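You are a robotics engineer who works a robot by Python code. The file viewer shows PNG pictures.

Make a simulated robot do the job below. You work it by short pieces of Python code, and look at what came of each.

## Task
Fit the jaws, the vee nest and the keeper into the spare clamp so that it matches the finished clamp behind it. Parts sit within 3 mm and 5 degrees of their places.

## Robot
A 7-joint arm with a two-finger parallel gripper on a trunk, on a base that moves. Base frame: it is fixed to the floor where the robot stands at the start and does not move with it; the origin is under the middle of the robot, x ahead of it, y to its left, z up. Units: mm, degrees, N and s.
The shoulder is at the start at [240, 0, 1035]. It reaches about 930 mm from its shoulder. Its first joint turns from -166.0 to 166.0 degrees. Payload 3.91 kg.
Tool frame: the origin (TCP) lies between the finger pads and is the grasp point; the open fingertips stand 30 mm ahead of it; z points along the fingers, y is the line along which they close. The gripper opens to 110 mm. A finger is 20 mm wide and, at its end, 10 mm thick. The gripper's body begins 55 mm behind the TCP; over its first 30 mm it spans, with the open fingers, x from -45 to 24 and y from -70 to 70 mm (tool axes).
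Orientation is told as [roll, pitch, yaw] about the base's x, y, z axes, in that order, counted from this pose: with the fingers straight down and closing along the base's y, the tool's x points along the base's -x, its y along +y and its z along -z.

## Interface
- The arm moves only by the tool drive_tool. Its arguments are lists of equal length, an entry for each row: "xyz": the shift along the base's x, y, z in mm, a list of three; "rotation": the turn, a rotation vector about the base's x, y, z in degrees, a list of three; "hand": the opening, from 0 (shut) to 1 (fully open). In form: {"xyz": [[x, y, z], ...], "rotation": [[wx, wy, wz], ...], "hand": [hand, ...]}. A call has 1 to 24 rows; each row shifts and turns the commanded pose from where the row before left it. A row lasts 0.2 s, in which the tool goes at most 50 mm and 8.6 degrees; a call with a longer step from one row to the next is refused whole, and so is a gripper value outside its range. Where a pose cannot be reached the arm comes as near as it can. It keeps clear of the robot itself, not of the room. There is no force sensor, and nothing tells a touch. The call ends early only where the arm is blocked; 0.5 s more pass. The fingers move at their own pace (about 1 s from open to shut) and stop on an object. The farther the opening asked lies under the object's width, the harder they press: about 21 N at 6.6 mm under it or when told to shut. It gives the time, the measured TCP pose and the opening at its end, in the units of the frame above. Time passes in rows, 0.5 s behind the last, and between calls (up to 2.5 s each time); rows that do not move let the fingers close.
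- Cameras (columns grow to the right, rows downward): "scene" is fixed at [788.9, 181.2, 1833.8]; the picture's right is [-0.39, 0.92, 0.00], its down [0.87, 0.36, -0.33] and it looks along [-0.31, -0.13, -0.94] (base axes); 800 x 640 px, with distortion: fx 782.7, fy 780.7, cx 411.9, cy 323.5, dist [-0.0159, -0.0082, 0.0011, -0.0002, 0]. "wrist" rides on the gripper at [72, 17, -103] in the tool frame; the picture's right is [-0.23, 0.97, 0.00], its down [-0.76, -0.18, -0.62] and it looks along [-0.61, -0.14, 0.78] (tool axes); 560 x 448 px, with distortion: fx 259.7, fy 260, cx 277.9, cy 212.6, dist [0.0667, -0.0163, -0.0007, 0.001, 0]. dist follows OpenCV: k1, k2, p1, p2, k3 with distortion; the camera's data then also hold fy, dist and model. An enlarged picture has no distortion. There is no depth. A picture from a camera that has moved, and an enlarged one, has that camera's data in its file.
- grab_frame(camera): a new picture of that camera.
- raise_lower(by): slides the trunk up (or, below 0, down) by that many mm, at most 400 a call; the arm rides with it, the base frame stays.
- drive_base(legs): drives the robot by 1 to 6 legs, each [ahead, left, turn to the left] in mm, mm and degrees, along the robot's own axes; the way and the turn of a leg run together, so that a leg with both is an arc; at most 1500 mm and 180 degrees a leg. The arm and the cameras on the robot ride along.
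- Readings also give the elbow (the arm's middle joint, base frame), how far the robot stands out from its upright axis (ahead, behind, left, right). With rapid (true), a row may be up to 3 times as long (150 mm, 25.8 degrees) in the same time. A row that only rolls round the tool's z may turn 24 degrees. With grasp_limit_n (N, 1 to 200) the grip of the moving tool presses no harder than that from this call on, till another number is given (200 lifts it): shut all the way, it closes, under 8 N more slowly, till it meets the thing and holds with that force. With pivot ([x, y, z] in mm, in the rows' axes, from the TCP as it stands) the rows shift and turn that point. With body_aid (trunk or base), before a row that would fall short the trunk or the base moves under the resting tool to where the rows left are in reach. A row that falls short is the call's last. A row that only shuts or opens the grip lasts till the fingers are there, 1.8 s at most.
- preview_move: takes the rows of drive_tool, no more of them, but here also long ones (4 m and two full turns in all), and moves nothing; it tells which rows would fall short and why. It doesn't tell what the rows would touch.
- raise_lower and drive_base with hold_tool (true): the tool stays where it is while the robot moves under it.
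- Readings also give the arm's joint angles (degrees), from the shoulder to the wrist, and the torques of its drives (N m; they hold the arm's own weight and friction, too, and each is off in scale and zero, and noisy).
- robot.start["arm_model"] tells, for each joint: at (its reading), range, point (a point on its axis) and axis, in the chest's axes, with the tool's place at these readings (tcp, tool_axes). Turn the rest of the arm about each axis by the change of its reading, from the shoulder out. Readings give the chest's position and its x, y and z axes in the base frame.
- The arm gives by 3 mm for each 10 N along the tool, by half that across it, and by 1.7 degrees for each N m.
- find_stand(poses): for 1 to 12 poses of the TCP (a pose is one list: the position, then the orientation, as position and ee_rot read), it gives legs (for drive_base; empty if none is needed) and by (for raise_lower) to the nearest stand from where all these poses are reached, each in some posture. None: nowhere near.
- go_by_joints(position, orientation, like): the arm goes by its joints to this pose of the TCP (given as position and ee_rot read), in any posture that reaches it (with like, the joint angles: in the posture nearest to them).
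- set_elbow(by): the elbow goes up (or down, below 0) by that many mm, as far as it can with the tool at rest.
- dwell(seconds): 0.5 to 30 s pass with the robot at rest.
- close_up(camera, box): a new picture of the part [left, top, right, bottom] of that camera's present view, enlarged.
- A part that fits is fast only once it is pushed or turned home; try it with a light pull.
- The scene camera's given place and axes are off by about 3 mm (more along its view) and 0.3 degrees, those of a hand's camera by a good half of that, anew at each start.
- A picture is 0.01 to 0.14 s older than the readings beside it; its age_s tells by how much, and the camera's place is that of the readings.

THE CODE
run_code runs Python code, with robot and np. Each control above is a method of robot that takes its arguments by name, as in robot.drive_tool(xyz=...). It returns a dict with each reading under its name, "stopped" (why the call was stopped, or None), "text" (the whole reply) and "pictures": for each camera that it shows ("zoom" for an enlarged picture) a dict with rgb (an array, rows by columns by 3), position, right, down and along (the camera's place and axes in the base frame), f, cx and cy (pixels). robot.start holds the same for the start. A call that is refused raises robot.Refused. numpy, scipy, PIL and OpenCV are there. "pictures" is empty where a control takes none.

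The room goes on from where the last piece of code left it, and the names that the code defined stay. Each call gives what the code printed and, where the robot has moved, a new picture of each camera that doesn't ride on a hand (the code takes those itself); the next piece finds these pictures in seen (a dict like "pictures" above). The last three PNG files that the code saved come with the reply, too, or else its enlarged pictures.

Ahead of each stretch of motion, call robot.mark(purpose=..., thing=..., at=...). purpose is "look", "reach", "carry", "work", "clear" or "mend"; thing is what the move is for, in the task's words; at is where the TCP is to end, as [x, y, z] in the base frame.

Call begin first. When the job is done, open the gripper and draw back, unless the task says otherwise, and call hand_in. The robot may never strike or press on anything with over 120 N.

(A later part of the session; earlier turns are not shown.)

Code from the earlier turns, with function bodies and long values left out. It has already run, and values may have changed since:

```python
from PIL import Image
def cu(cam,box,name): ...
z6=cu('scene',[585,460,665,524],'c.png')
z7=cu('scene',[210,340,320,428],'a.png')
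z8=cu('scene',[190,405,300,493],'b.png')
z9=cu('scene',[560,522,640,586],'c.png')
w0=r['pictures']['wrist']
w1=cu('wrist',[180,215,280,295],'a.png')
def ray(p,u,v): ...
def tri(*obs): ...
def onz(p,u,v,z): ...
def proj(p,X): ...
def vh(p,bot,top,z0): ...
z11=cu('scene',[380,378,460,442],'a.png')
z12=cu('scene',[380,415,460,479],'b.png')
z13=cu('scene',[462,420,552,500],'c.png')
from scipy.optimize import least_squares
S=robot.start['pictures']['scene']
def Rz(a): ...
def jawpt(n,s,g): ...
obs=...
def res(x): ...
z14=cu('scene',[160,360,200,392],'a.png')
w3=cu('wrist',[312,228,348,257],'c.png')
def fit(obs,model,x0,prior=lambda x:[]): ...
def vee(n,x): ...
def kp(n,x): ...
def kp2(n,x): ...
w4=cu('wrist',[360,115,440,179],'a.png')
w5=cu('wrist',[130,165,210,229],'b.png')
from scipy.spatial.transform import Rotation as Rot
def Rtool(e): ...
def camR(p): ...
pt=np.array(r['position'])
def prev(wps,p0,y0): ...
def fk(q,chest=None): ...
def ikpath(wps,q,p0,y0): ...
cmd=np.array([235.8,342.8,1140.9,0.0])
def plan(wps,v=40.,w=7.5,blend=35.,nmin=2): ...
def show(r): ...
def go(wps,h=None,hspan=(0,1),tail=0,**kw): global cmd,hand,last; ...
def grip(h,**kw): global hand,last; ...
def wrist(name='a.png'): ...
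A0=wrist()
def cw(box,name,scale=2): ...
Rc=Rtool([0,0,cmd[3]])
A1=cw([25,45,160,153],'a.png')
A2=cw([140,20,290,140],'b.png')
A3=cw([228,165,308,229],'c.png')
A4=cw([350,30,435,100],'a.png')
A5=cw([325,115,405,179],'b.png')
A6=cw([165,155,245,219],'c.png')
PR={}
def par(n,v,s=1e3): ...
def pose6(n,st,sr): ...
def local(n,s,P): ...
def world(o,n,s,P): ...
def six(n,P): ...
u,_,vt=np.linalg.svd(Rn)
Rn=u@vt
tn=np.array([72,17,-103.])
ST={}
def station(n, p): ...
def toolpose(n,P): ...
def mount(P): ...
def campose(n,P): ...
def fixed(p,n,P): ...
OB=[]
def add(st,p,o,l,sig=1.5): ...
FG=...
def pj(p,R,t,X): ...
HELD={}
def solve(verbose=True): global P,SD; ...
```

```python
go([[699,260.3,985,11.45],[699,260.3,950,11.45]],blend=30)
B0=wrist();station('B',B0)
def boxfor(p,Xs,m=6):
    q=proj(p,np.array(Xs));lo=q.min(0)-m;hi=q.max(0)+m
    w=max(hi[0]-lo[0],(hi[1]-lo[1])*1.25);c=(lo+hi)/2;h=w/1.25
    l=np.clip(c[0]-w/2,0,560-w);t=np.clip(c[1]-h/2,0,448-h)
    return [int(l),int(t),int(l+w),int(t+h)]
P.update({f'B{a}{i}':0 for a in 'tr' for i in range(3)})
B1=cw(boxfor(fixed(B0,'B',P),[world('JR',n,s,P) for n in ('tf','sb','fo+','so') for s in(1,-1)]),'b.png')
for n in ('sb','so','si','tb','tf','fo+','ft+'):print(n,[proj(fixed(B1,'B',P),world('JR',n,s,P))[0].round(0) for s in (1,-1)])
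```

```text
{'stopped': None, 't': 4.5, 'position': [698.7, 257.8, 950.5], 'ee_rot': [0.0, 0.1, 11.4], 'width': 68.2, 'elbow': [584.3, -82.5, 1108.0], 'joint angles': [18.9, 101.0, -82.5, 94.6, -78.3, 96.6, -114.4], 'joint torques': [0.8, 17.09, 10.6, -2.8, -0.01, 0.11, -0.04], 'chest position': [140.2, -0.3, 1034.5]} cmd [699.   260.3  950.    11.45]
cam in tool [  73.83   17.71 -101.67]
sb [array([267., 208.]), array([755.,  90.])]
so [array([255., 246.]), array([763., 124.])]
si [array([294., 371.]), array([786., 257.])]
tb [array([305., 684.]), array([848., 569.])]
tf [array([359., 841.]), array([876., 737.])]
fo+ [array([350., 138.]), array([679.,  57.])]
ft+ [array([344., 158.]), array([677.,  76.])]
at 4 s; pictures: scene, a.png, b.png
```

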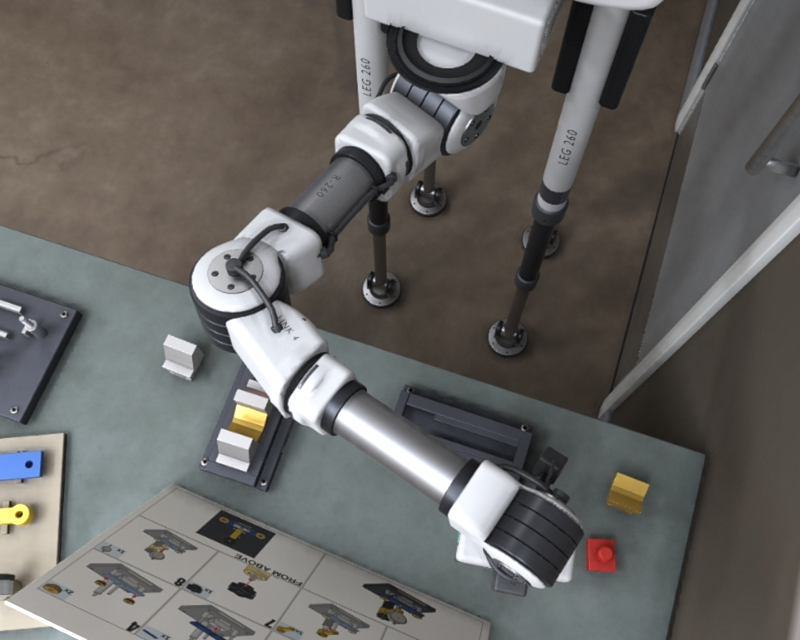

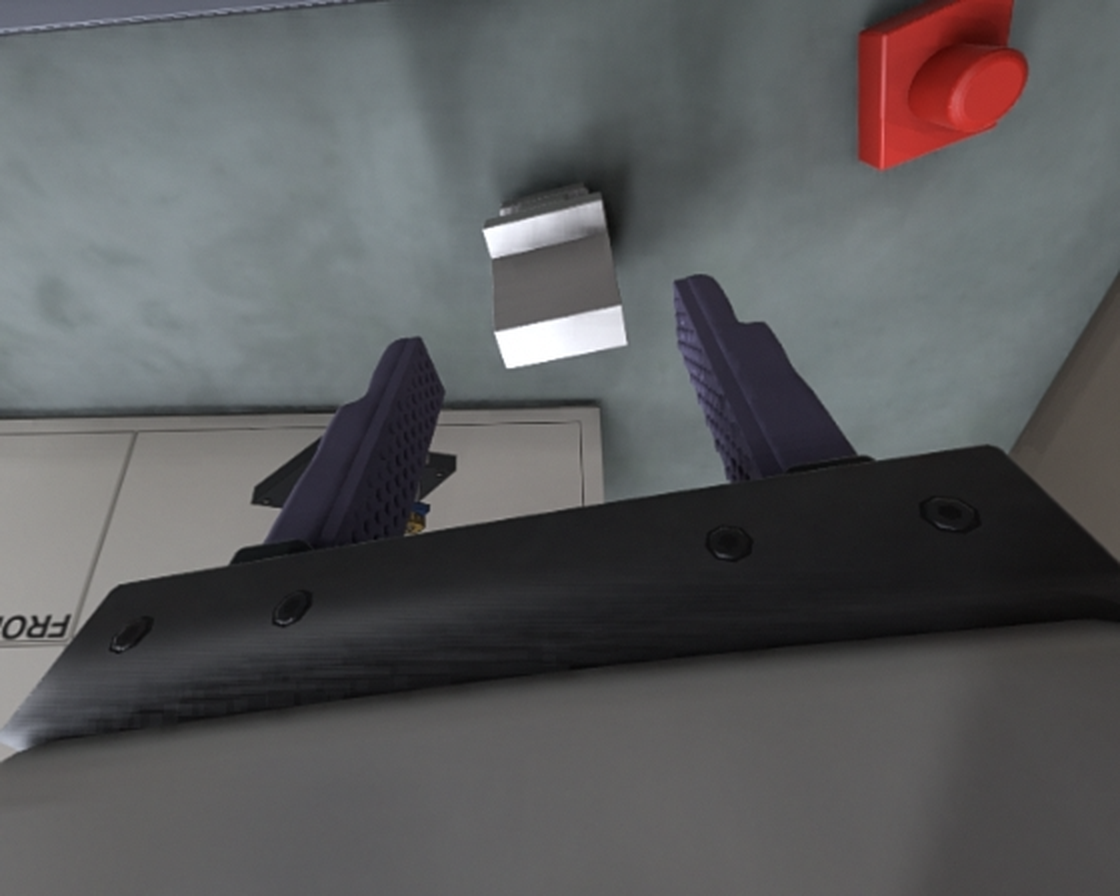

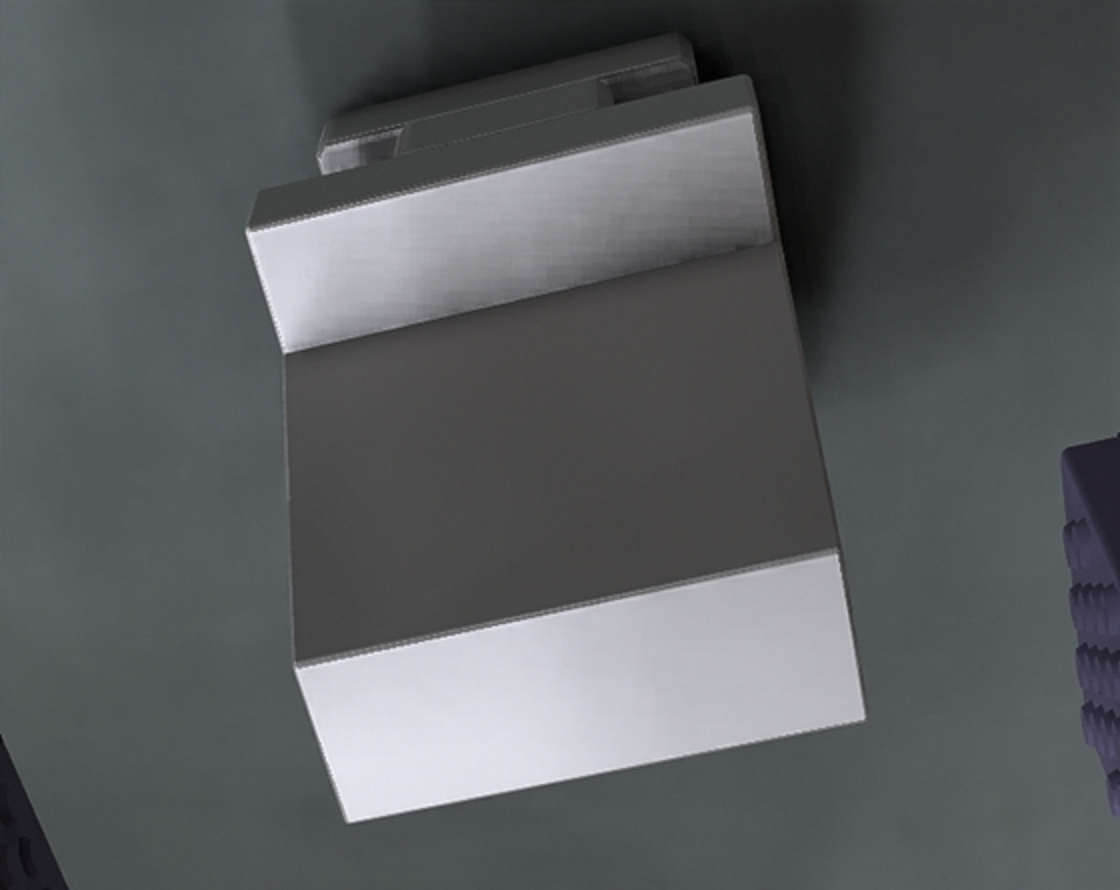

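```python
tn2=np.array([74.1,16.6,-101.9]);SC={}
def station(n,p):
    Rr=Rot.from_matrix([Rtool(p['ee']),camR(p)@Rn.T]).mean().as_matrix()
    ST[n]=(Rr,(p['tcp']+(p['position']-Rr@tn2))/2);pose6(n,.8,.1);SC[n]=p['cmd'].copy()
    P.update({f'{n}{a}{i}':0 for a in 'tr' for i in range(3)})
w0['cmd']=np.array([235.8,342.8,1140.9,0.0])
station('W0',w0);station('A',A0);station('B',B0)
add('B',B1,'JR',[('sb',1,259,191),('sb',-1,749,74),('so',1,246,231),('so',-1,755,109),('si',1,285,353),('si',-1,776,240),('tb',1,294,665),('tb',-1,838,549),('tf',1,347,824),('tf',-1,866,718)],2)
add('B',B1,'JR',[('fo+',1,336,112),('fo+',-1,675,32),('ft+',1,330,145),('ft+',-1,677,57)],4)
B2=cw([415,0,525,88],'a.png')
solve()
def offs():
    for n in ST:
        R,t=toolpose(n,P);print(n,t,'-cmd',t-SC[n][:3],'raw',ST[n][1]-SC[n][:3],Rot.from_matrix(R@Rtool([0,0,SC[n][3]]).T).as_rotvec(degrees=True))
offs()
for n in ('kb-','kb+','kt-','kt+','kk'):print(n,[proj(fixed(B2,'B',P),world('KE',n,s,P))[0].round(0) for s in (1,-1)])
```

```text
rms 0.82 bad [('sc', 'JL', 'fo+', -1, array([ 3.1, -1.6])), ('sc', 'SP', 'e2i', -1, array([-3.5, -0.4]))] fing [-0.3  0.6  0.1  0.   0.1  0.2  0.7 -0.3  0.1 -0.3 -0.6 -0.1  0.2  0. ]
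{'sct0': (-2.14, 1.65), 'scr0': (-0.04, 0.07), 'sct1': (1.86, 1.28), 'scr1': (0.43, 0.09), 'sct2': (-0.87, 1.76), 'scr2': (-0.28, 0.1), 'mtt0': (-1.18, 0.44), 'mtr0': (-0.1, 0.08), 'mtt1': (0.96, 0.26), 'mtr1': (0.06, 0.09), 'mtt2': (2.35, 0.82), 'mtr2': (-0.01, 0.08), 'zt': (850.91, 1.28), 'a1': (-2.28, 0.2), 'a2': (148.64, 0.39), 'bs': (39.1, 0.11), 'zs': (17.36, 0.5), 'e': (11.95, 0.13), 'bw': (31.7, 0.09), 'zr': (30.22, 0.5), 'Ls': (146.33, 0.4), 'lp': (38.21, 0.21), 'bl': (9.78, 0.08), 'bo': (16.98, 0.09), 'zl': (30.15, 0.5), 'zlb': (24.3, 0.67), 'zp': (13.41, 0.88), 'L': (35.55, 0.1), 'W': (39.38, 0.1), 'H': (56.31, 0.4), 't': (13.7, 0.08), 'hs': (26.6, 0.38), 'd': (9.98, 0.08), 'hb': (17.49, 0.39), 'hf': (8.8, 0.58), 'Hv': (35.18, 0.42), 'fl': (6.5, 0.11), 'KL': (36.42, 0.19), 'KW': (31.47, 0.17), 'KH': (15.84, 0.45), 'KK': (38.91, 1.07), 'zin': (14.88, 2.51), 'dp': (1.09, 0.22), 'fw': (9.73, 0.09), 'zf': (29.82, 0.49), 'SPx': (588.34, 0.79), 'SPy': (90.69, 0.74), 'SPa': (93.63, 0.1), 'FIx': (579.47, 0.98), 'FIy': (-86.27, 1.05), 'FIa': (4.53, 0.12), 'JLx': (626.04, 1.16), 'JLy': (-197.7, 1.27), 'JLa': (0.77, 0.18), 'JRx': (695.21, 0.82), 'JRy': (259.51, 0.56), 'JRa': (191.39, 0.12), 'VEx': (571.09, 0.72), 'VEy': (377.69, 0.56), 'VEa': (0.54, 0.13), 'KEx': (649.57, 0.79), 'KEy': (373.43, 0.58), 'KEa': (19.3, 0.23), 'FNx': (635.29, 1.09), 'FNy': (-81.54, 1.22), 'FNa': (184.67, 0.23), 'FFx': (707.48, 1.1), 'FFy': (-75.97, 1.21), 'FFa': (4.73, 0.23), 'W0t0': (0.43, 0.75), 'W0r0': (-0.06, 0.09), 'W0t1': (-0.32, 0.68), 'W0r1': (-0.02, 0.09), 'W0t2': (-0.11, 0.68), 'W0r2': (0.02, 0.08), 'At0': (-0.63, 0.55), 'Ar0': (0.09, 0.08), 'At1': (-0.15, 0.52), 'Ar1': (0.06, 0.09), 'At2': (-0.29, 0.53), 'Ar2': (-0.05, 0.08), 'Bt0': (0.35, 0.61), 'Br0': (-0.02, 0.09), 'Bt1': (0.33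, 0.56), 'Br1': (-0.02, 0.09), 'Bt2': (0.46, 0.6), 'Br2': (0.02, 0.09)}
W0 [ 236.18  342.57 1141.03] -cmd [ 0.38 -0.23  0.13] raw [-0.05  0.09  0.24] [ 0.04 -0.02  0.02]
A [ 590.99  279.46 1032.13] -cmd [ 0.99 -2.54  2.13] raw [ 1.62 -2.39  2.42] [-0.1   0.19 -0.  ]
B [699.07 258.71 950.84] -cmd [ 0.07 -1.59  0.84] raw [-0.28 -1.93  0.39] [-0.08  0.08  0.03]
kb- [array([746., -89.]), array([161., 155.])]
kb+ [array([696., 589.]), array([180., 778.])]
kt- [array([928., -94.]), array([287., 170.])]
kt+ [array([851., 636.]), array([292., 837.])]
kk [array([834., 471.]), array([834., 471.])]
at 4 s; pictures: a.png
```

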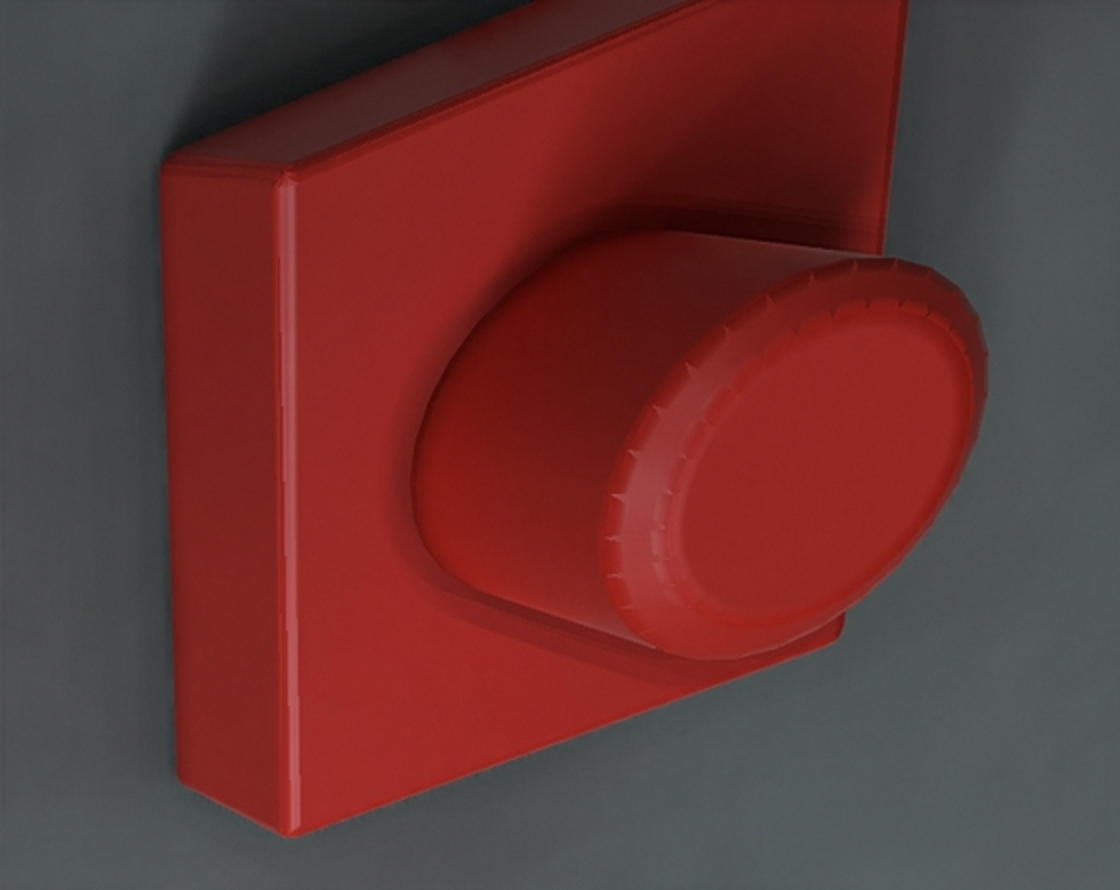

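```python
add('B',B2,'KE',[('kb-',-1,161,157),('kb+',-1,179,782),('kt-',-1,288,170),('kt+',-1,290,839),('kt+',1,845,638),('kk',0,826,465)],4)
go([[699,261.7,902,11.4]],h=0.5,hspan=(0.4,1),v=25)
grip(0.0)
C0=wrist();station('C',C0)
C1=cw(boxfor(fixed(C0,'C',P),[world('JR',n,s,P) for n in ('tf','sb','fo+','so') for s in(1,-1)]),'b.png')
for n in ('sb','so','si','tb','tf','fo+','ft+'):print(n,[proj(fixed(C1,'C',P),world('JR',n,s,P))[0].round(0) for s in (1,-1)])
```

```text
{'stopped': None, 't': 6.0, 'position': [698.8, 261.4, 902.6], 'ee_rot': [0.0, 0.1, 11.4], 'width': 55.5, 'elbow': [589.2, -81.2, 1086.2], 'joint angles': [18.9, 97.6, -86.3, 96.1, -82.0, 93.0, -113.8], 'joint torques': [0.96, 16.82, 10.54, -1.63, 0.01, 0.06, 0.01], 'chest position': [140.3, -0.3, 1034.5]} cmd [699.  261.7 902.   11.4]
{'stopped': None, 't': 7.1, 'position': [698.8, 261.4, 902.5], 'ee_rot': [0.0, 0.1, 11.4], 'width': 39.7, 'elbow': [589.2, -81.2, 1086.2], 'joint angles': [18.9, 97.6, -86.3, 96.2, -82.0, 93.0, -113.8], 'joint torques': [0.8, 16.73, 10.54, -1.71, 0.09, 0.08, -0.02], 'chest position': [140.3, -0.3, 1034.5]} cmd [699.  261.7 902.   11.4]
cam in tool [  72.6    17.76 -102.67]
sb [array([271., 204.]), array([756.,  93.])]
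so [array([253., 251.]), array([764., 136.])]
si [array([297., 367.]), array([787., 262.])]
tb [array([294., 714.]), array([850., 611.])]
tf [array([355., 853.]), array([878., 762.])]
fo+ [array([362., 120.]), array([682.,  45.])]
ft+ [array([352., 148.]), array([680.,  71.])]
at 7 s; pictures: scene, a.png, b.png
```

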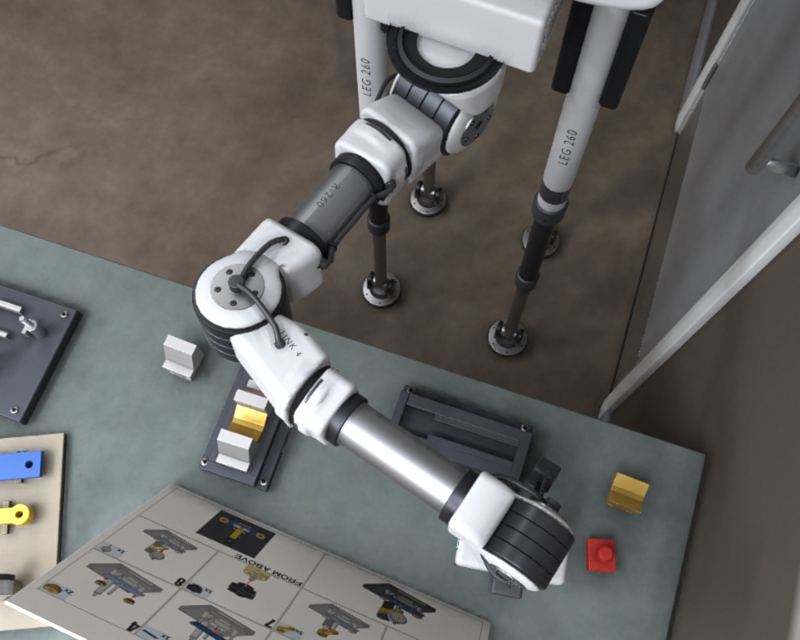

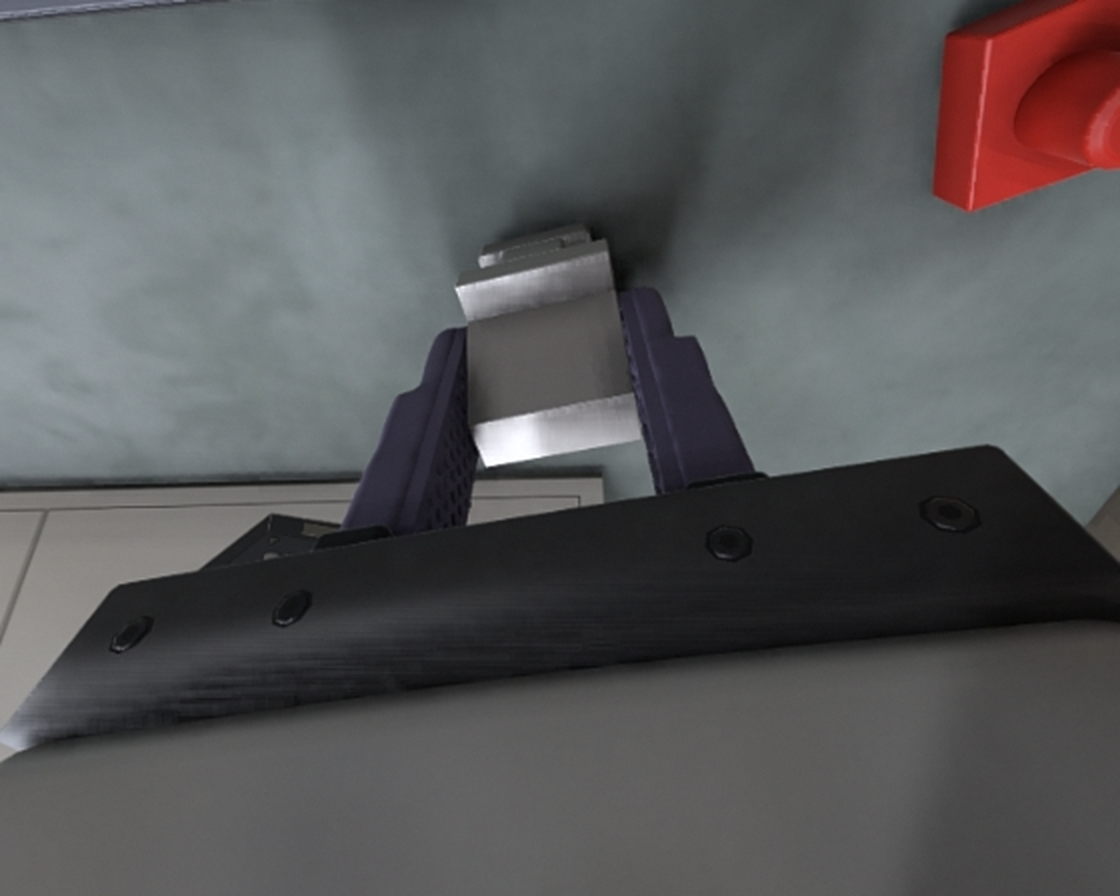

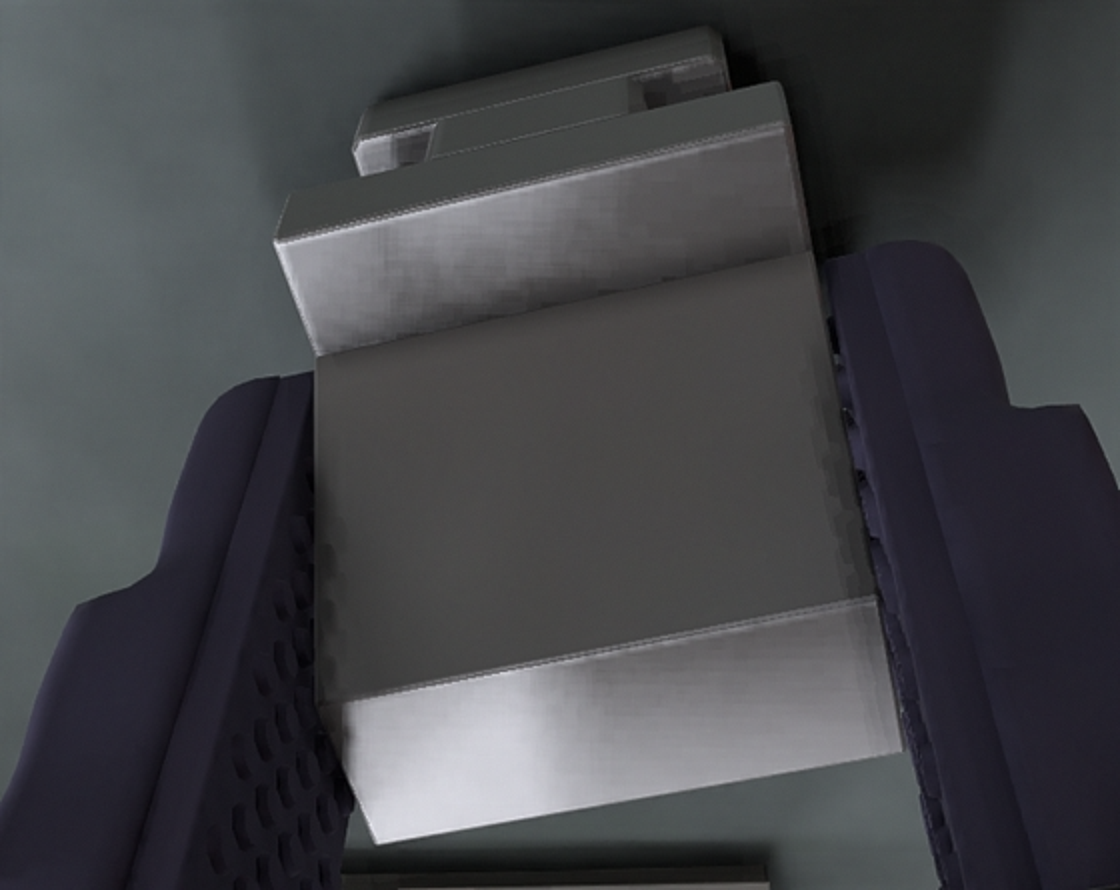

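```python
def held(o,x,z,flip):
    # part frame in the tool: a along +x (flip 0) or -x (flip 1), z up = -z
    HELD[o]=(np.diag([1.,-1,-1]) if not flip else np.diag([-1.,1,-1]),np.array([x,0,z],float))
    par(o+'t0',0,10);par(o+'t1',0,.2);par(o+'t2',0,10);par(o+'r0',0,.4);par(o+'r1',0,3);par(o+'r2',0,.4)
    P.update({f'{o}{a}{i}':0 for a in 'tr' for i in range(3)})
def heldpose(o,P):
    dR,dt=six(o,P);return dR@HELD[o][0],HELD[o][1]+dt
held('H1',4,52,0)
add('C',C1,'H1',[('sb',1,290,194),('sb',-1,780,81),('so',1,273,241),('so',-1,789,124),('si',1,317,356),('si',-1,814,251),('tb',1,316,707),('tb',-1,877,597),('tf',1,377,845),('tf',-1,904,751)],2)
add('C',C1,'H1',[('fo+',1,374,101),('fo+',-1,708,25),('ft+',1,366,138),('ft+',-1,708,55)],5)
solve(False);R,t=heldpose('H1',P);print(t,Rot.from_matrix(R@HELD['H1'][0].T).as_rotvec(degrees=True),mount(P)[1],P['zt'],P['W'])
def slot(a,b=0,z=0):return Rz(P['SPa'])@np.array([a,b,z])+[P['SPx'],P['SPy'],P['zt']]
yaw=P['SPa']-180;T=slot(19.1-t[0]);print(T,yaw)
robot.mark(purpose='carry',thing='first jaw',at=[round(T[0]),round(T[1]),917])
go([[699,261.7,965,11.4],[T[0],T[1]+.5,972,yaw],[T[0],T[1]+.5,944,yaw]],blend=[45,22])
D0=wrist();station('D',D0)
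```

```text
rms 0.82 bad [('sc', 'JL', 'fo+', -1, array([ 3.2, -1.5])), ('sc', 'SP', 'e2i', -1, array([-3.4, -0.4]))] fing [-0.   0.6  0.3 -0.   0.1  0.2  0.6 -0.3  0.1 -0.3 -0.4 -0.1  0.4 -0. ]
[ 5.17  0.19 52.13] [0.04 0.06 0.05] [  70.62   17.86 -100.44] 850.5475951201157 39.38691436893465
[587.52 104.64 850.55] -86.37488605543521
{'stopped': None, 't': 10.9, 'position': [585.5, 104.5, 944.1], 'ee_rot': [-0.2, 0.0, -86.4], 'width': 39.7, 'elbow': [485.1, -242.1, 1151.7], 'joint angles': [50.8, 107.5, -78.7, 127.9, -69.3, 87.8, -15.3], 'joint torques': [0.93, 11.9, 9.57, -3.74, 0.02, 0.12, -0.05], 'chest position': [138.9, -0.9, 1035.9]} cmd [587.52 105.14 944.   -86.37]
cam in tool [  74.16   16.93 -102.66]
at 11 s; pictures: scene, a.png
```

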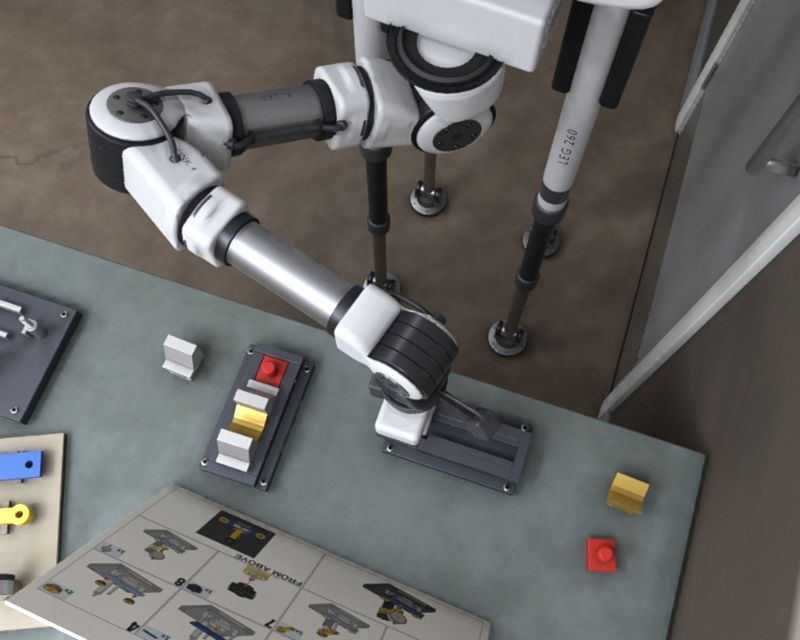

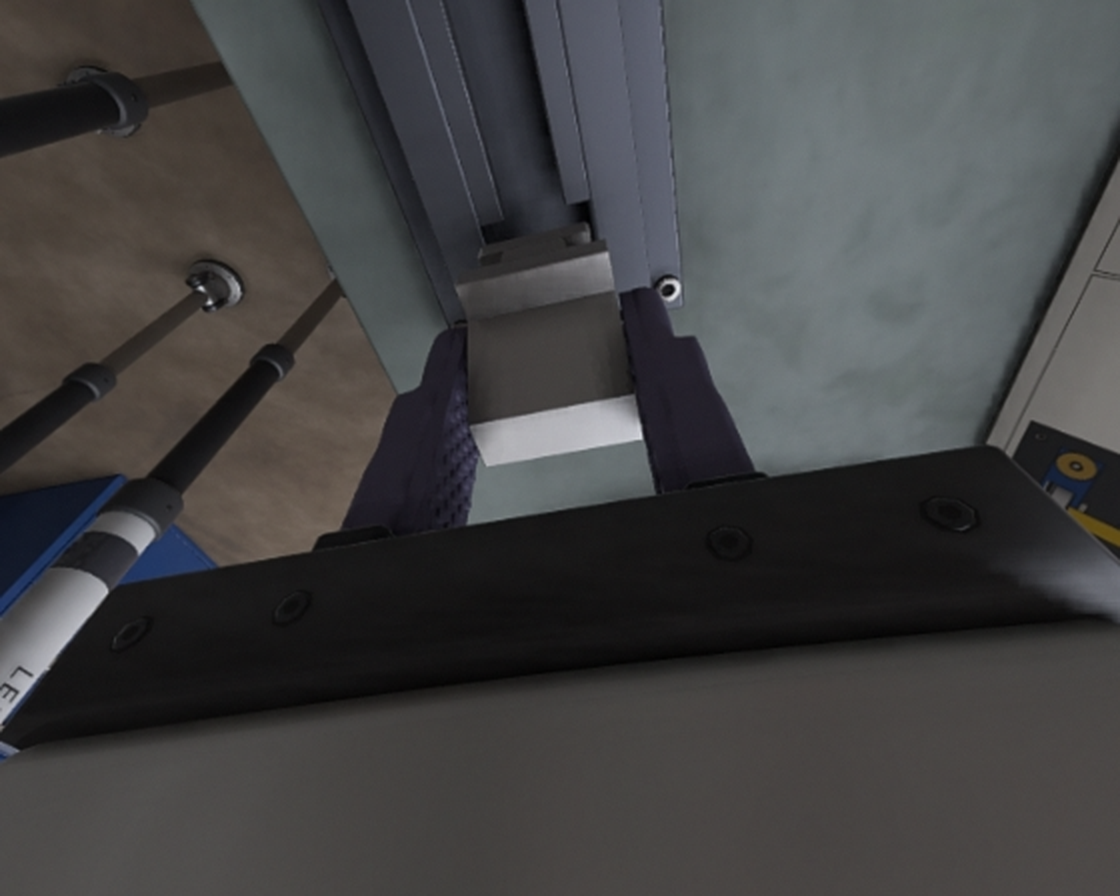

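```python
D1=cw([220,80,350,184],'a.png');D2=cw([170,0,345,140],'b.png');D3=cw([228,88,308,152],'c.png')
for p in (D1,D2,D3):
  print()
  for n in ('li','lo','s1'):print(n,[proj(fixed(p,'D',P),world('SP',n,s,P))[0].round(0) for s in (1,-1)])
def hproj(p,o,n,s):
    R,t=heldpose(o,P);return pj(p,*mount(P),R@np.array(local(n,s,P))+t).round(0)
for n in ('sb','so','si','fo+'):print(n,[hproj(D3,'H1',n,s) for s in(1,-1)])
```

```text
li [array([295., 260.]), array([564., 196.])]
lo [array([199., 283.]), array([665., 171.])]
s1 [array([116., 747.]), array([1006.,  560.])]

li [array([537., 688.]), array([738., 640.])]
lo [array([464., 705.]), array([813., 621.])]
s1 [array([ 403., 1052.]), array([1068.,  912.])]

li [array([367., 314.]), array([803., 209.])]
lo [array([210., 352.]), array([968., 170.])]
s1 [array([  75., 1106.]), array([1521.,  801.])]
sb [array([ 28., 664.]), array([1045.,  430.])]
so [array([ -8., 763.]), array([1064.,  519.])]
si [array([  82., 1006.]), array([1110.,  783.])]
fo+ [array([214., 488.]), array([885., 330.])]
at 11 s; pictures: a.png, b.png, c.png
```

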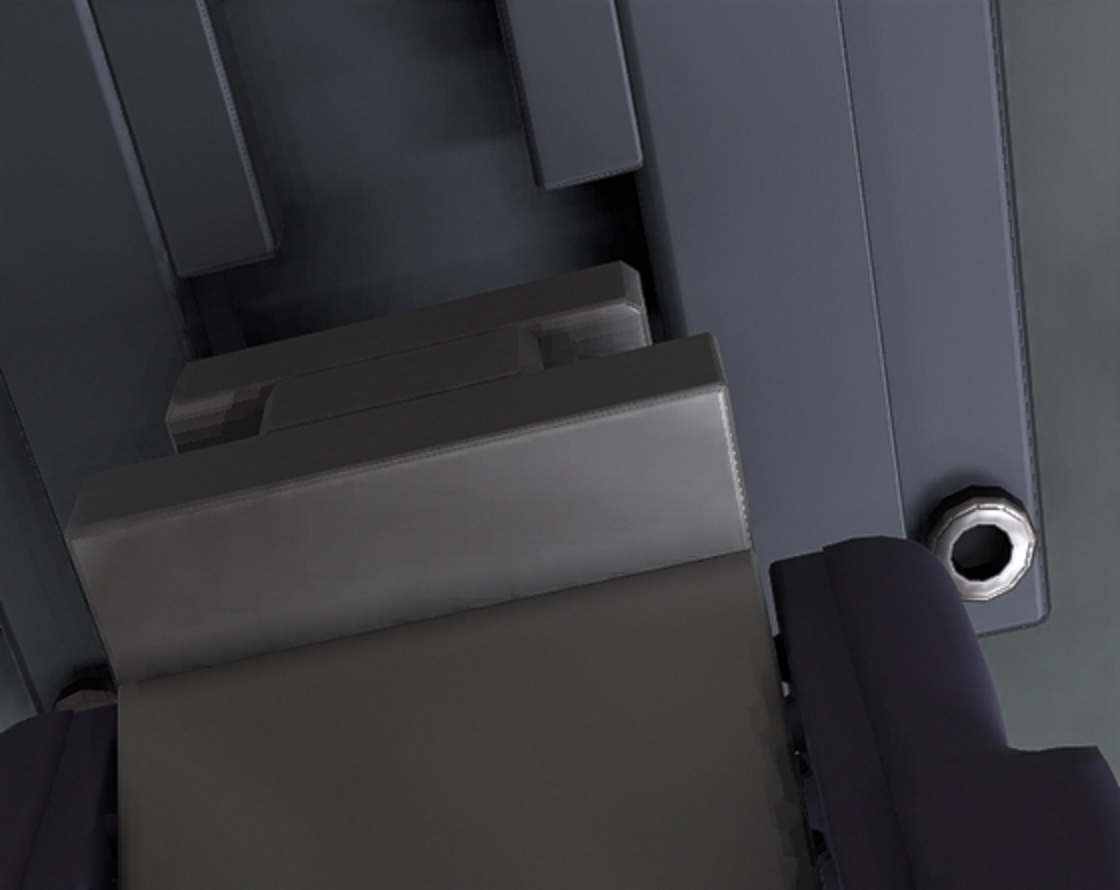

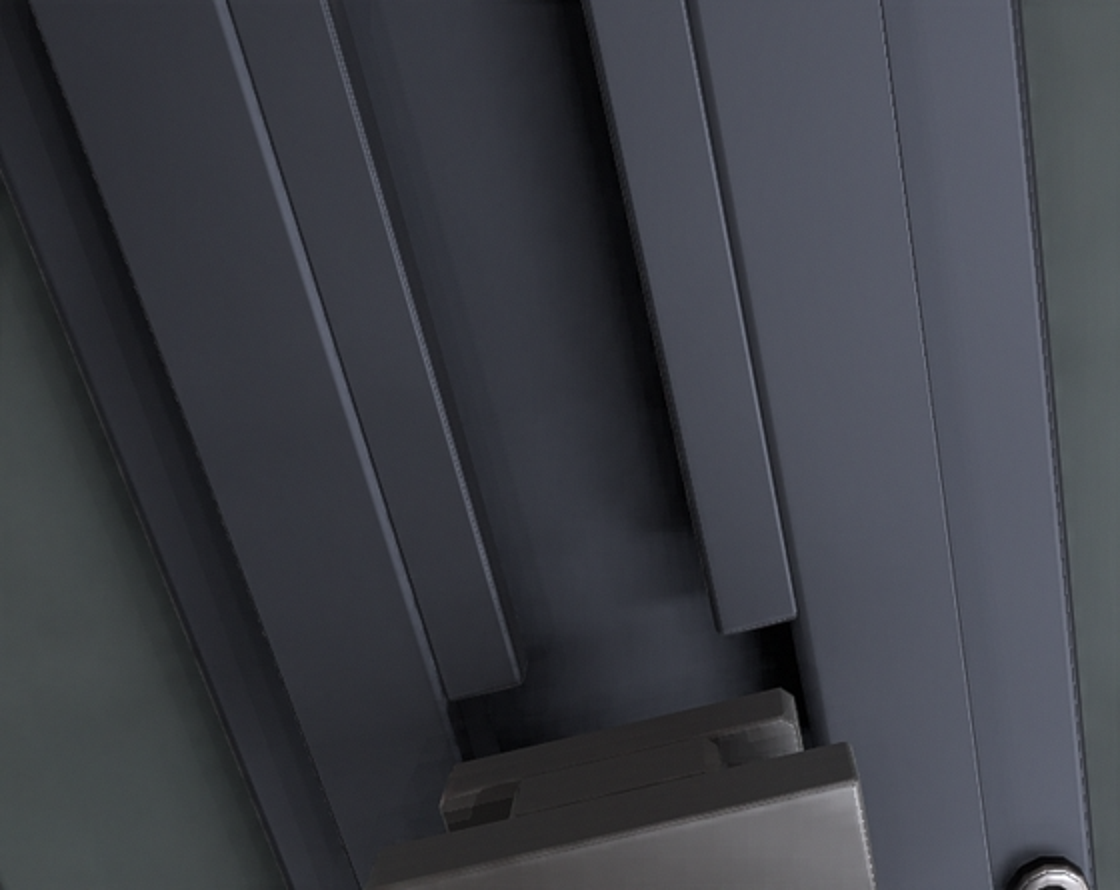

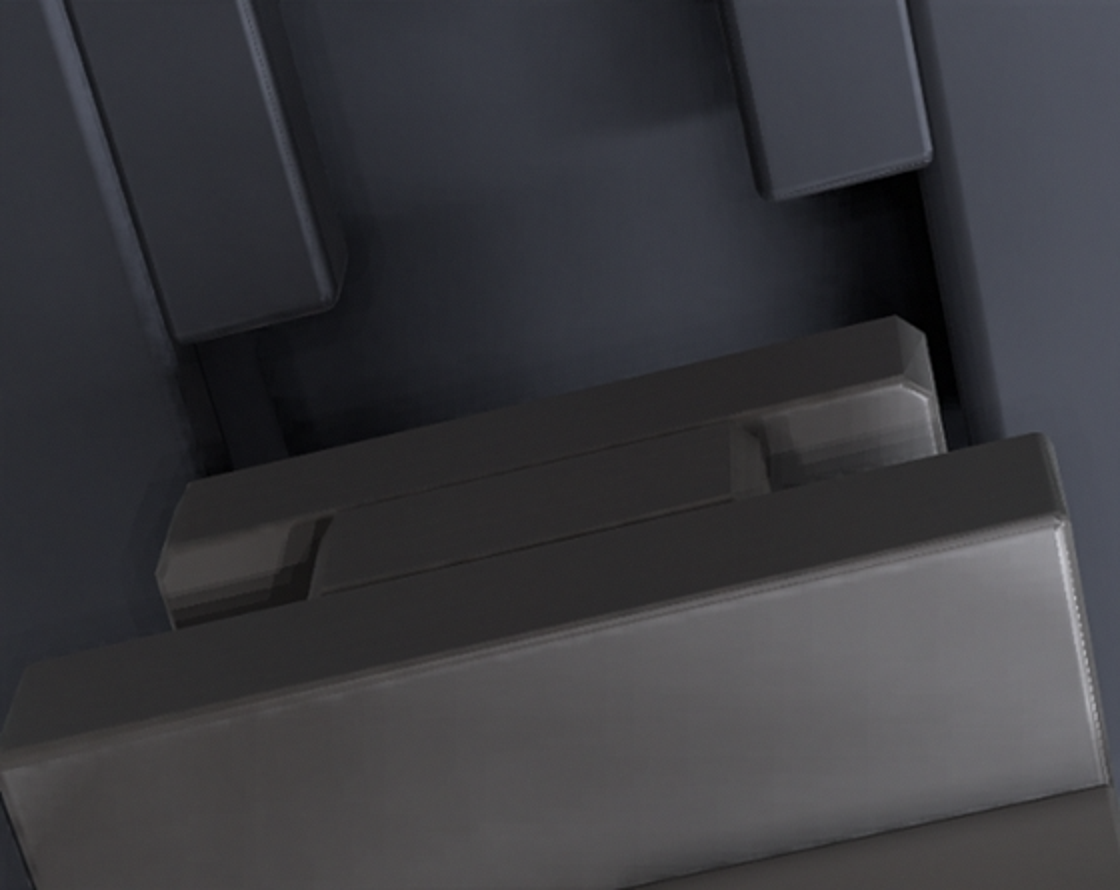

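```python
OL=[]
def solve(verbose=False):
    global P,SD
    ks=list(PR);m=np.array([PR[k][0] for k in ks]);sg=np.array([PR[k][1] for k in ks])
    def rs(x):
        P=dict(zip(ks,x));C={n:campose(n,P) for n in list(ST)+['sc']};out=[]
        mR,mt=mount(P);HP={o:heldpose(o,P) for o in HELD};OP={}
        def px(st,p,o,n,s):
            l=np.array(local(n,s,P))
            if o in HELD:return pj(p,mR,mt,HP[o][0]@l+HP[o][1])
            if o not in OP:OP[o]=(Rz(P[o+'a']),np.array([P[o+'x'],P[o+'y'],P['zt']+(P['zin'] if o[0] in 'FI' and o!='FI' else 0)]))
            return pj(p,*C[st],OP[o][0]@l+OP[o][1])
        for st,p,o,n,s,u,v,sig in OB:out+=list((px(st,p,o,n,s)-[u,v])/sig)
        for st,p,o,n1,n2,s,u,v,sig in OL:
            a,b=px(st,p,o,n1,s),px(st,p,o,n2,s);d=(b-a)/np.linalg.norm(b-a);out.append((d[0]*(v-a[1])-d[1]*(u-a[0]))/sig)
        for p,w,sx,sy,u,v in FG:out+=list((pj(p,mR,mt,np.array([sx*P['fw'],sy*(w/2+P['dp']),P['zf']]))-[u,v])/3)
        return np.r_[out,(x-m)/sg]
    f=least_squares(rs,[PR[k][2] for k in ks],x_scale='jac',loss='soft_l1',f_scale=2.5,max_nfev=12)
    for k,v in zip(ks,f.x):PR[k][2]=v
    P=dict(zip(ks,f.x));SD=dict(zip(ks,np.sqrt(np.diag(np.linalg.inv(f.jac.T@f.jac)))))
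    e=f.fun[:2*len(OB)].reshape(-1,2);print('rms',e.std().round(2),'bad',[(o[0],o[2],o[3],o[4],q.round(1)) for o,q in zip(OB,e) if np.abs(q).max()>3],'lines',f.fun[2*len(OB):2*len(OB)+len(OL)].round(1))
    if verbose:print({k:(round(float(P[k]),2),round(float(SD[k]),2)) for k in ks})
_local=local
def local(n,s,P):
    if n=='fo+':return (P['L']/2,s*14.8,0)
    if n=='fo-':return (-P['L']/2,s*14.8,0)
    if n=='ro1':return (0,s*P['bw'],P['zr'])
    if n=='ro2':return (100,s*P['bw'],P['zr'])
    if n=='lim':return (100,s*P['bl'],P['zl'])
    if n=='lom':return (100,s*P['bo'],P['zl'])
    return _local(n,s,P)
add('D',D3,'SP',[('li',1,335,306),('li',-1,768,201),('lo',1,178,346),('lo',-1,934,162)],3)
add('D',D1,'SP',[('s1',-1,981,552)],2)
add('D',D3,'H1',[('fo+',1,188,483),('fo+',-1,895,316),('sb',1,26,664),('sb',-1,1045,431),('so',-1,1064,519),('si',-1,1108,784)],3)
for a in [('ro1','ro2',-1,880,0),('ro1','ro2',-1,986,860),('ro1','ro2',1,30,0),('ro1','ro2',1,350,850),('li','lim',1,326,0),('li','lim',-1,586,0),('lo','lom',-1,686,0)]:OL.append(('D',D2,'SP')+a+(2.5,))
solve();offs()
def rel(st,o):
    R,t=toolpose(st,P);hR,ht=heldpose(o,P);X=R@ht+t;Q=Rz(-P['SPa'])@R@hR
    l=Rz(-P['SPa'])@(X-slot(0));print('part in slot frame',l,'rot',Rot.from_matrix(Q if Q[0,0]>0 else Q@Rz(180)).as_rotvec(degrees=True));return l
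rel('D','H1');print({k:round(float(P[k]),2) for k in 'zt zr zl zlb zp lp Ls bl bo L W hb hf SPx SPy SPa'.split()})
```

```text
rms 0.72 bad [('sc', 'SP', 'e2i', -1, array([-3.5, -0.4]))] lines [ 0.1 -1.  -1.   0.6  0.1 -0.3  0.8]
W0 [ 236.03  342.52 1140.87] -cmd [ 0.23 -0.28 -0.03] raw [-0.05  0.09  0.24] [0.04 0.   0.01]
A [ 590.65  279.58 1031.73] -cmd [ 0.65 -2.42  1.73] raw [ 1.62 -2.39  2.42] [-0.13  0.17 -0.03]
B [698.72 258.8  950.55] -cmd [-0.28 -1.5   0.55] raw [-0.28 -1.93  0.39] [-0.06  0.12  0.01]
C [699.46 262.08 902.91] -cmd [0.46 0.38 0.91] raw [0.46 0.38 0.91] [-0.09  0.06  0.03]
D [586.56 104.36 945.39] -cmd [-0.96 -0.78  1.39] raw [-1.81 -0.62  0.49] [-0.06  0.14  0.04]
part in slot frame [18.76  0.42 43.16] rot [ 0.27  0.13 -0.06]
{'zt': 851.41, 'zr': 29.4, 'zl': 29.32, 'zlb': 23.44, 'zp': 12.56, 'lp': 38.17, 'Ls': 146.27, 'bl': 9.77, 'bo': 17.03, 'L': 35.51, 'W': 39.39, 'hb': 16.75, 'hf': 7.92, 'SPx': 587.86, 'SPy': 90.92, 'SPa': 93.6}
at 11 s; pictures: none, as the robot has not moved
```

```python
def sv(da,db=0,dz=0,dy=0):return cmd+np.r_[Rz(P['SPa'])@np.array([da,db,dz]),dy]
go([sv(.35,-.42,-29.3)],v=9)
E0=wrist(None);station('E',E0)
E1=cw([220,80,350,184],'a.png');E2=cw([160,0,360,160],'b.png');E3=cw([228,88,308,152],'c.png')
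for p in (E1,E3):
  print()
  for n in ('li','lo','s1'):print(n,[proj(fixed(p,'E',P),world('SP',n,s,P))[0].round(0) for s in (1,-1)])
```

```text
{'stopped': None, 't': 12.5, 'position': [587.6, 105.1, 916.5], 'ee_rot': [-0.3, 0.0, -86.3], 'width': 39.7, 'elbow': [488.6, -244.7, 1136.7], 'joint angles': [50.2, 105.9, -82.6, 129.0, -72.9, 85.6, -14.7], 'joint torques': [0.56, 11.01, 8.27, -3.77, -0.54, -0.38, -0.05], 'chest position': [138.4, -1.0, 1036.1]} cmd [587.92 105.52 914.7  -86.37]
cam in tool [  72.27   16.17 -100.89]

li [array([223., 408.]), array([534., 336.])]
lo [array([111., 433.]), array([652., 309.])]
s1 [array([ 37., 922.]), array([1038.,  723.])]

li [array([250., 554.]), array([754., 438.])]
lo [array([ 67., 596.]), array([947., 394.])]
s1 [array([ -54., 1390.]), array([1573., 1067.])]
at 13 s; pictures: scene, a.png, b.png, c.png
```

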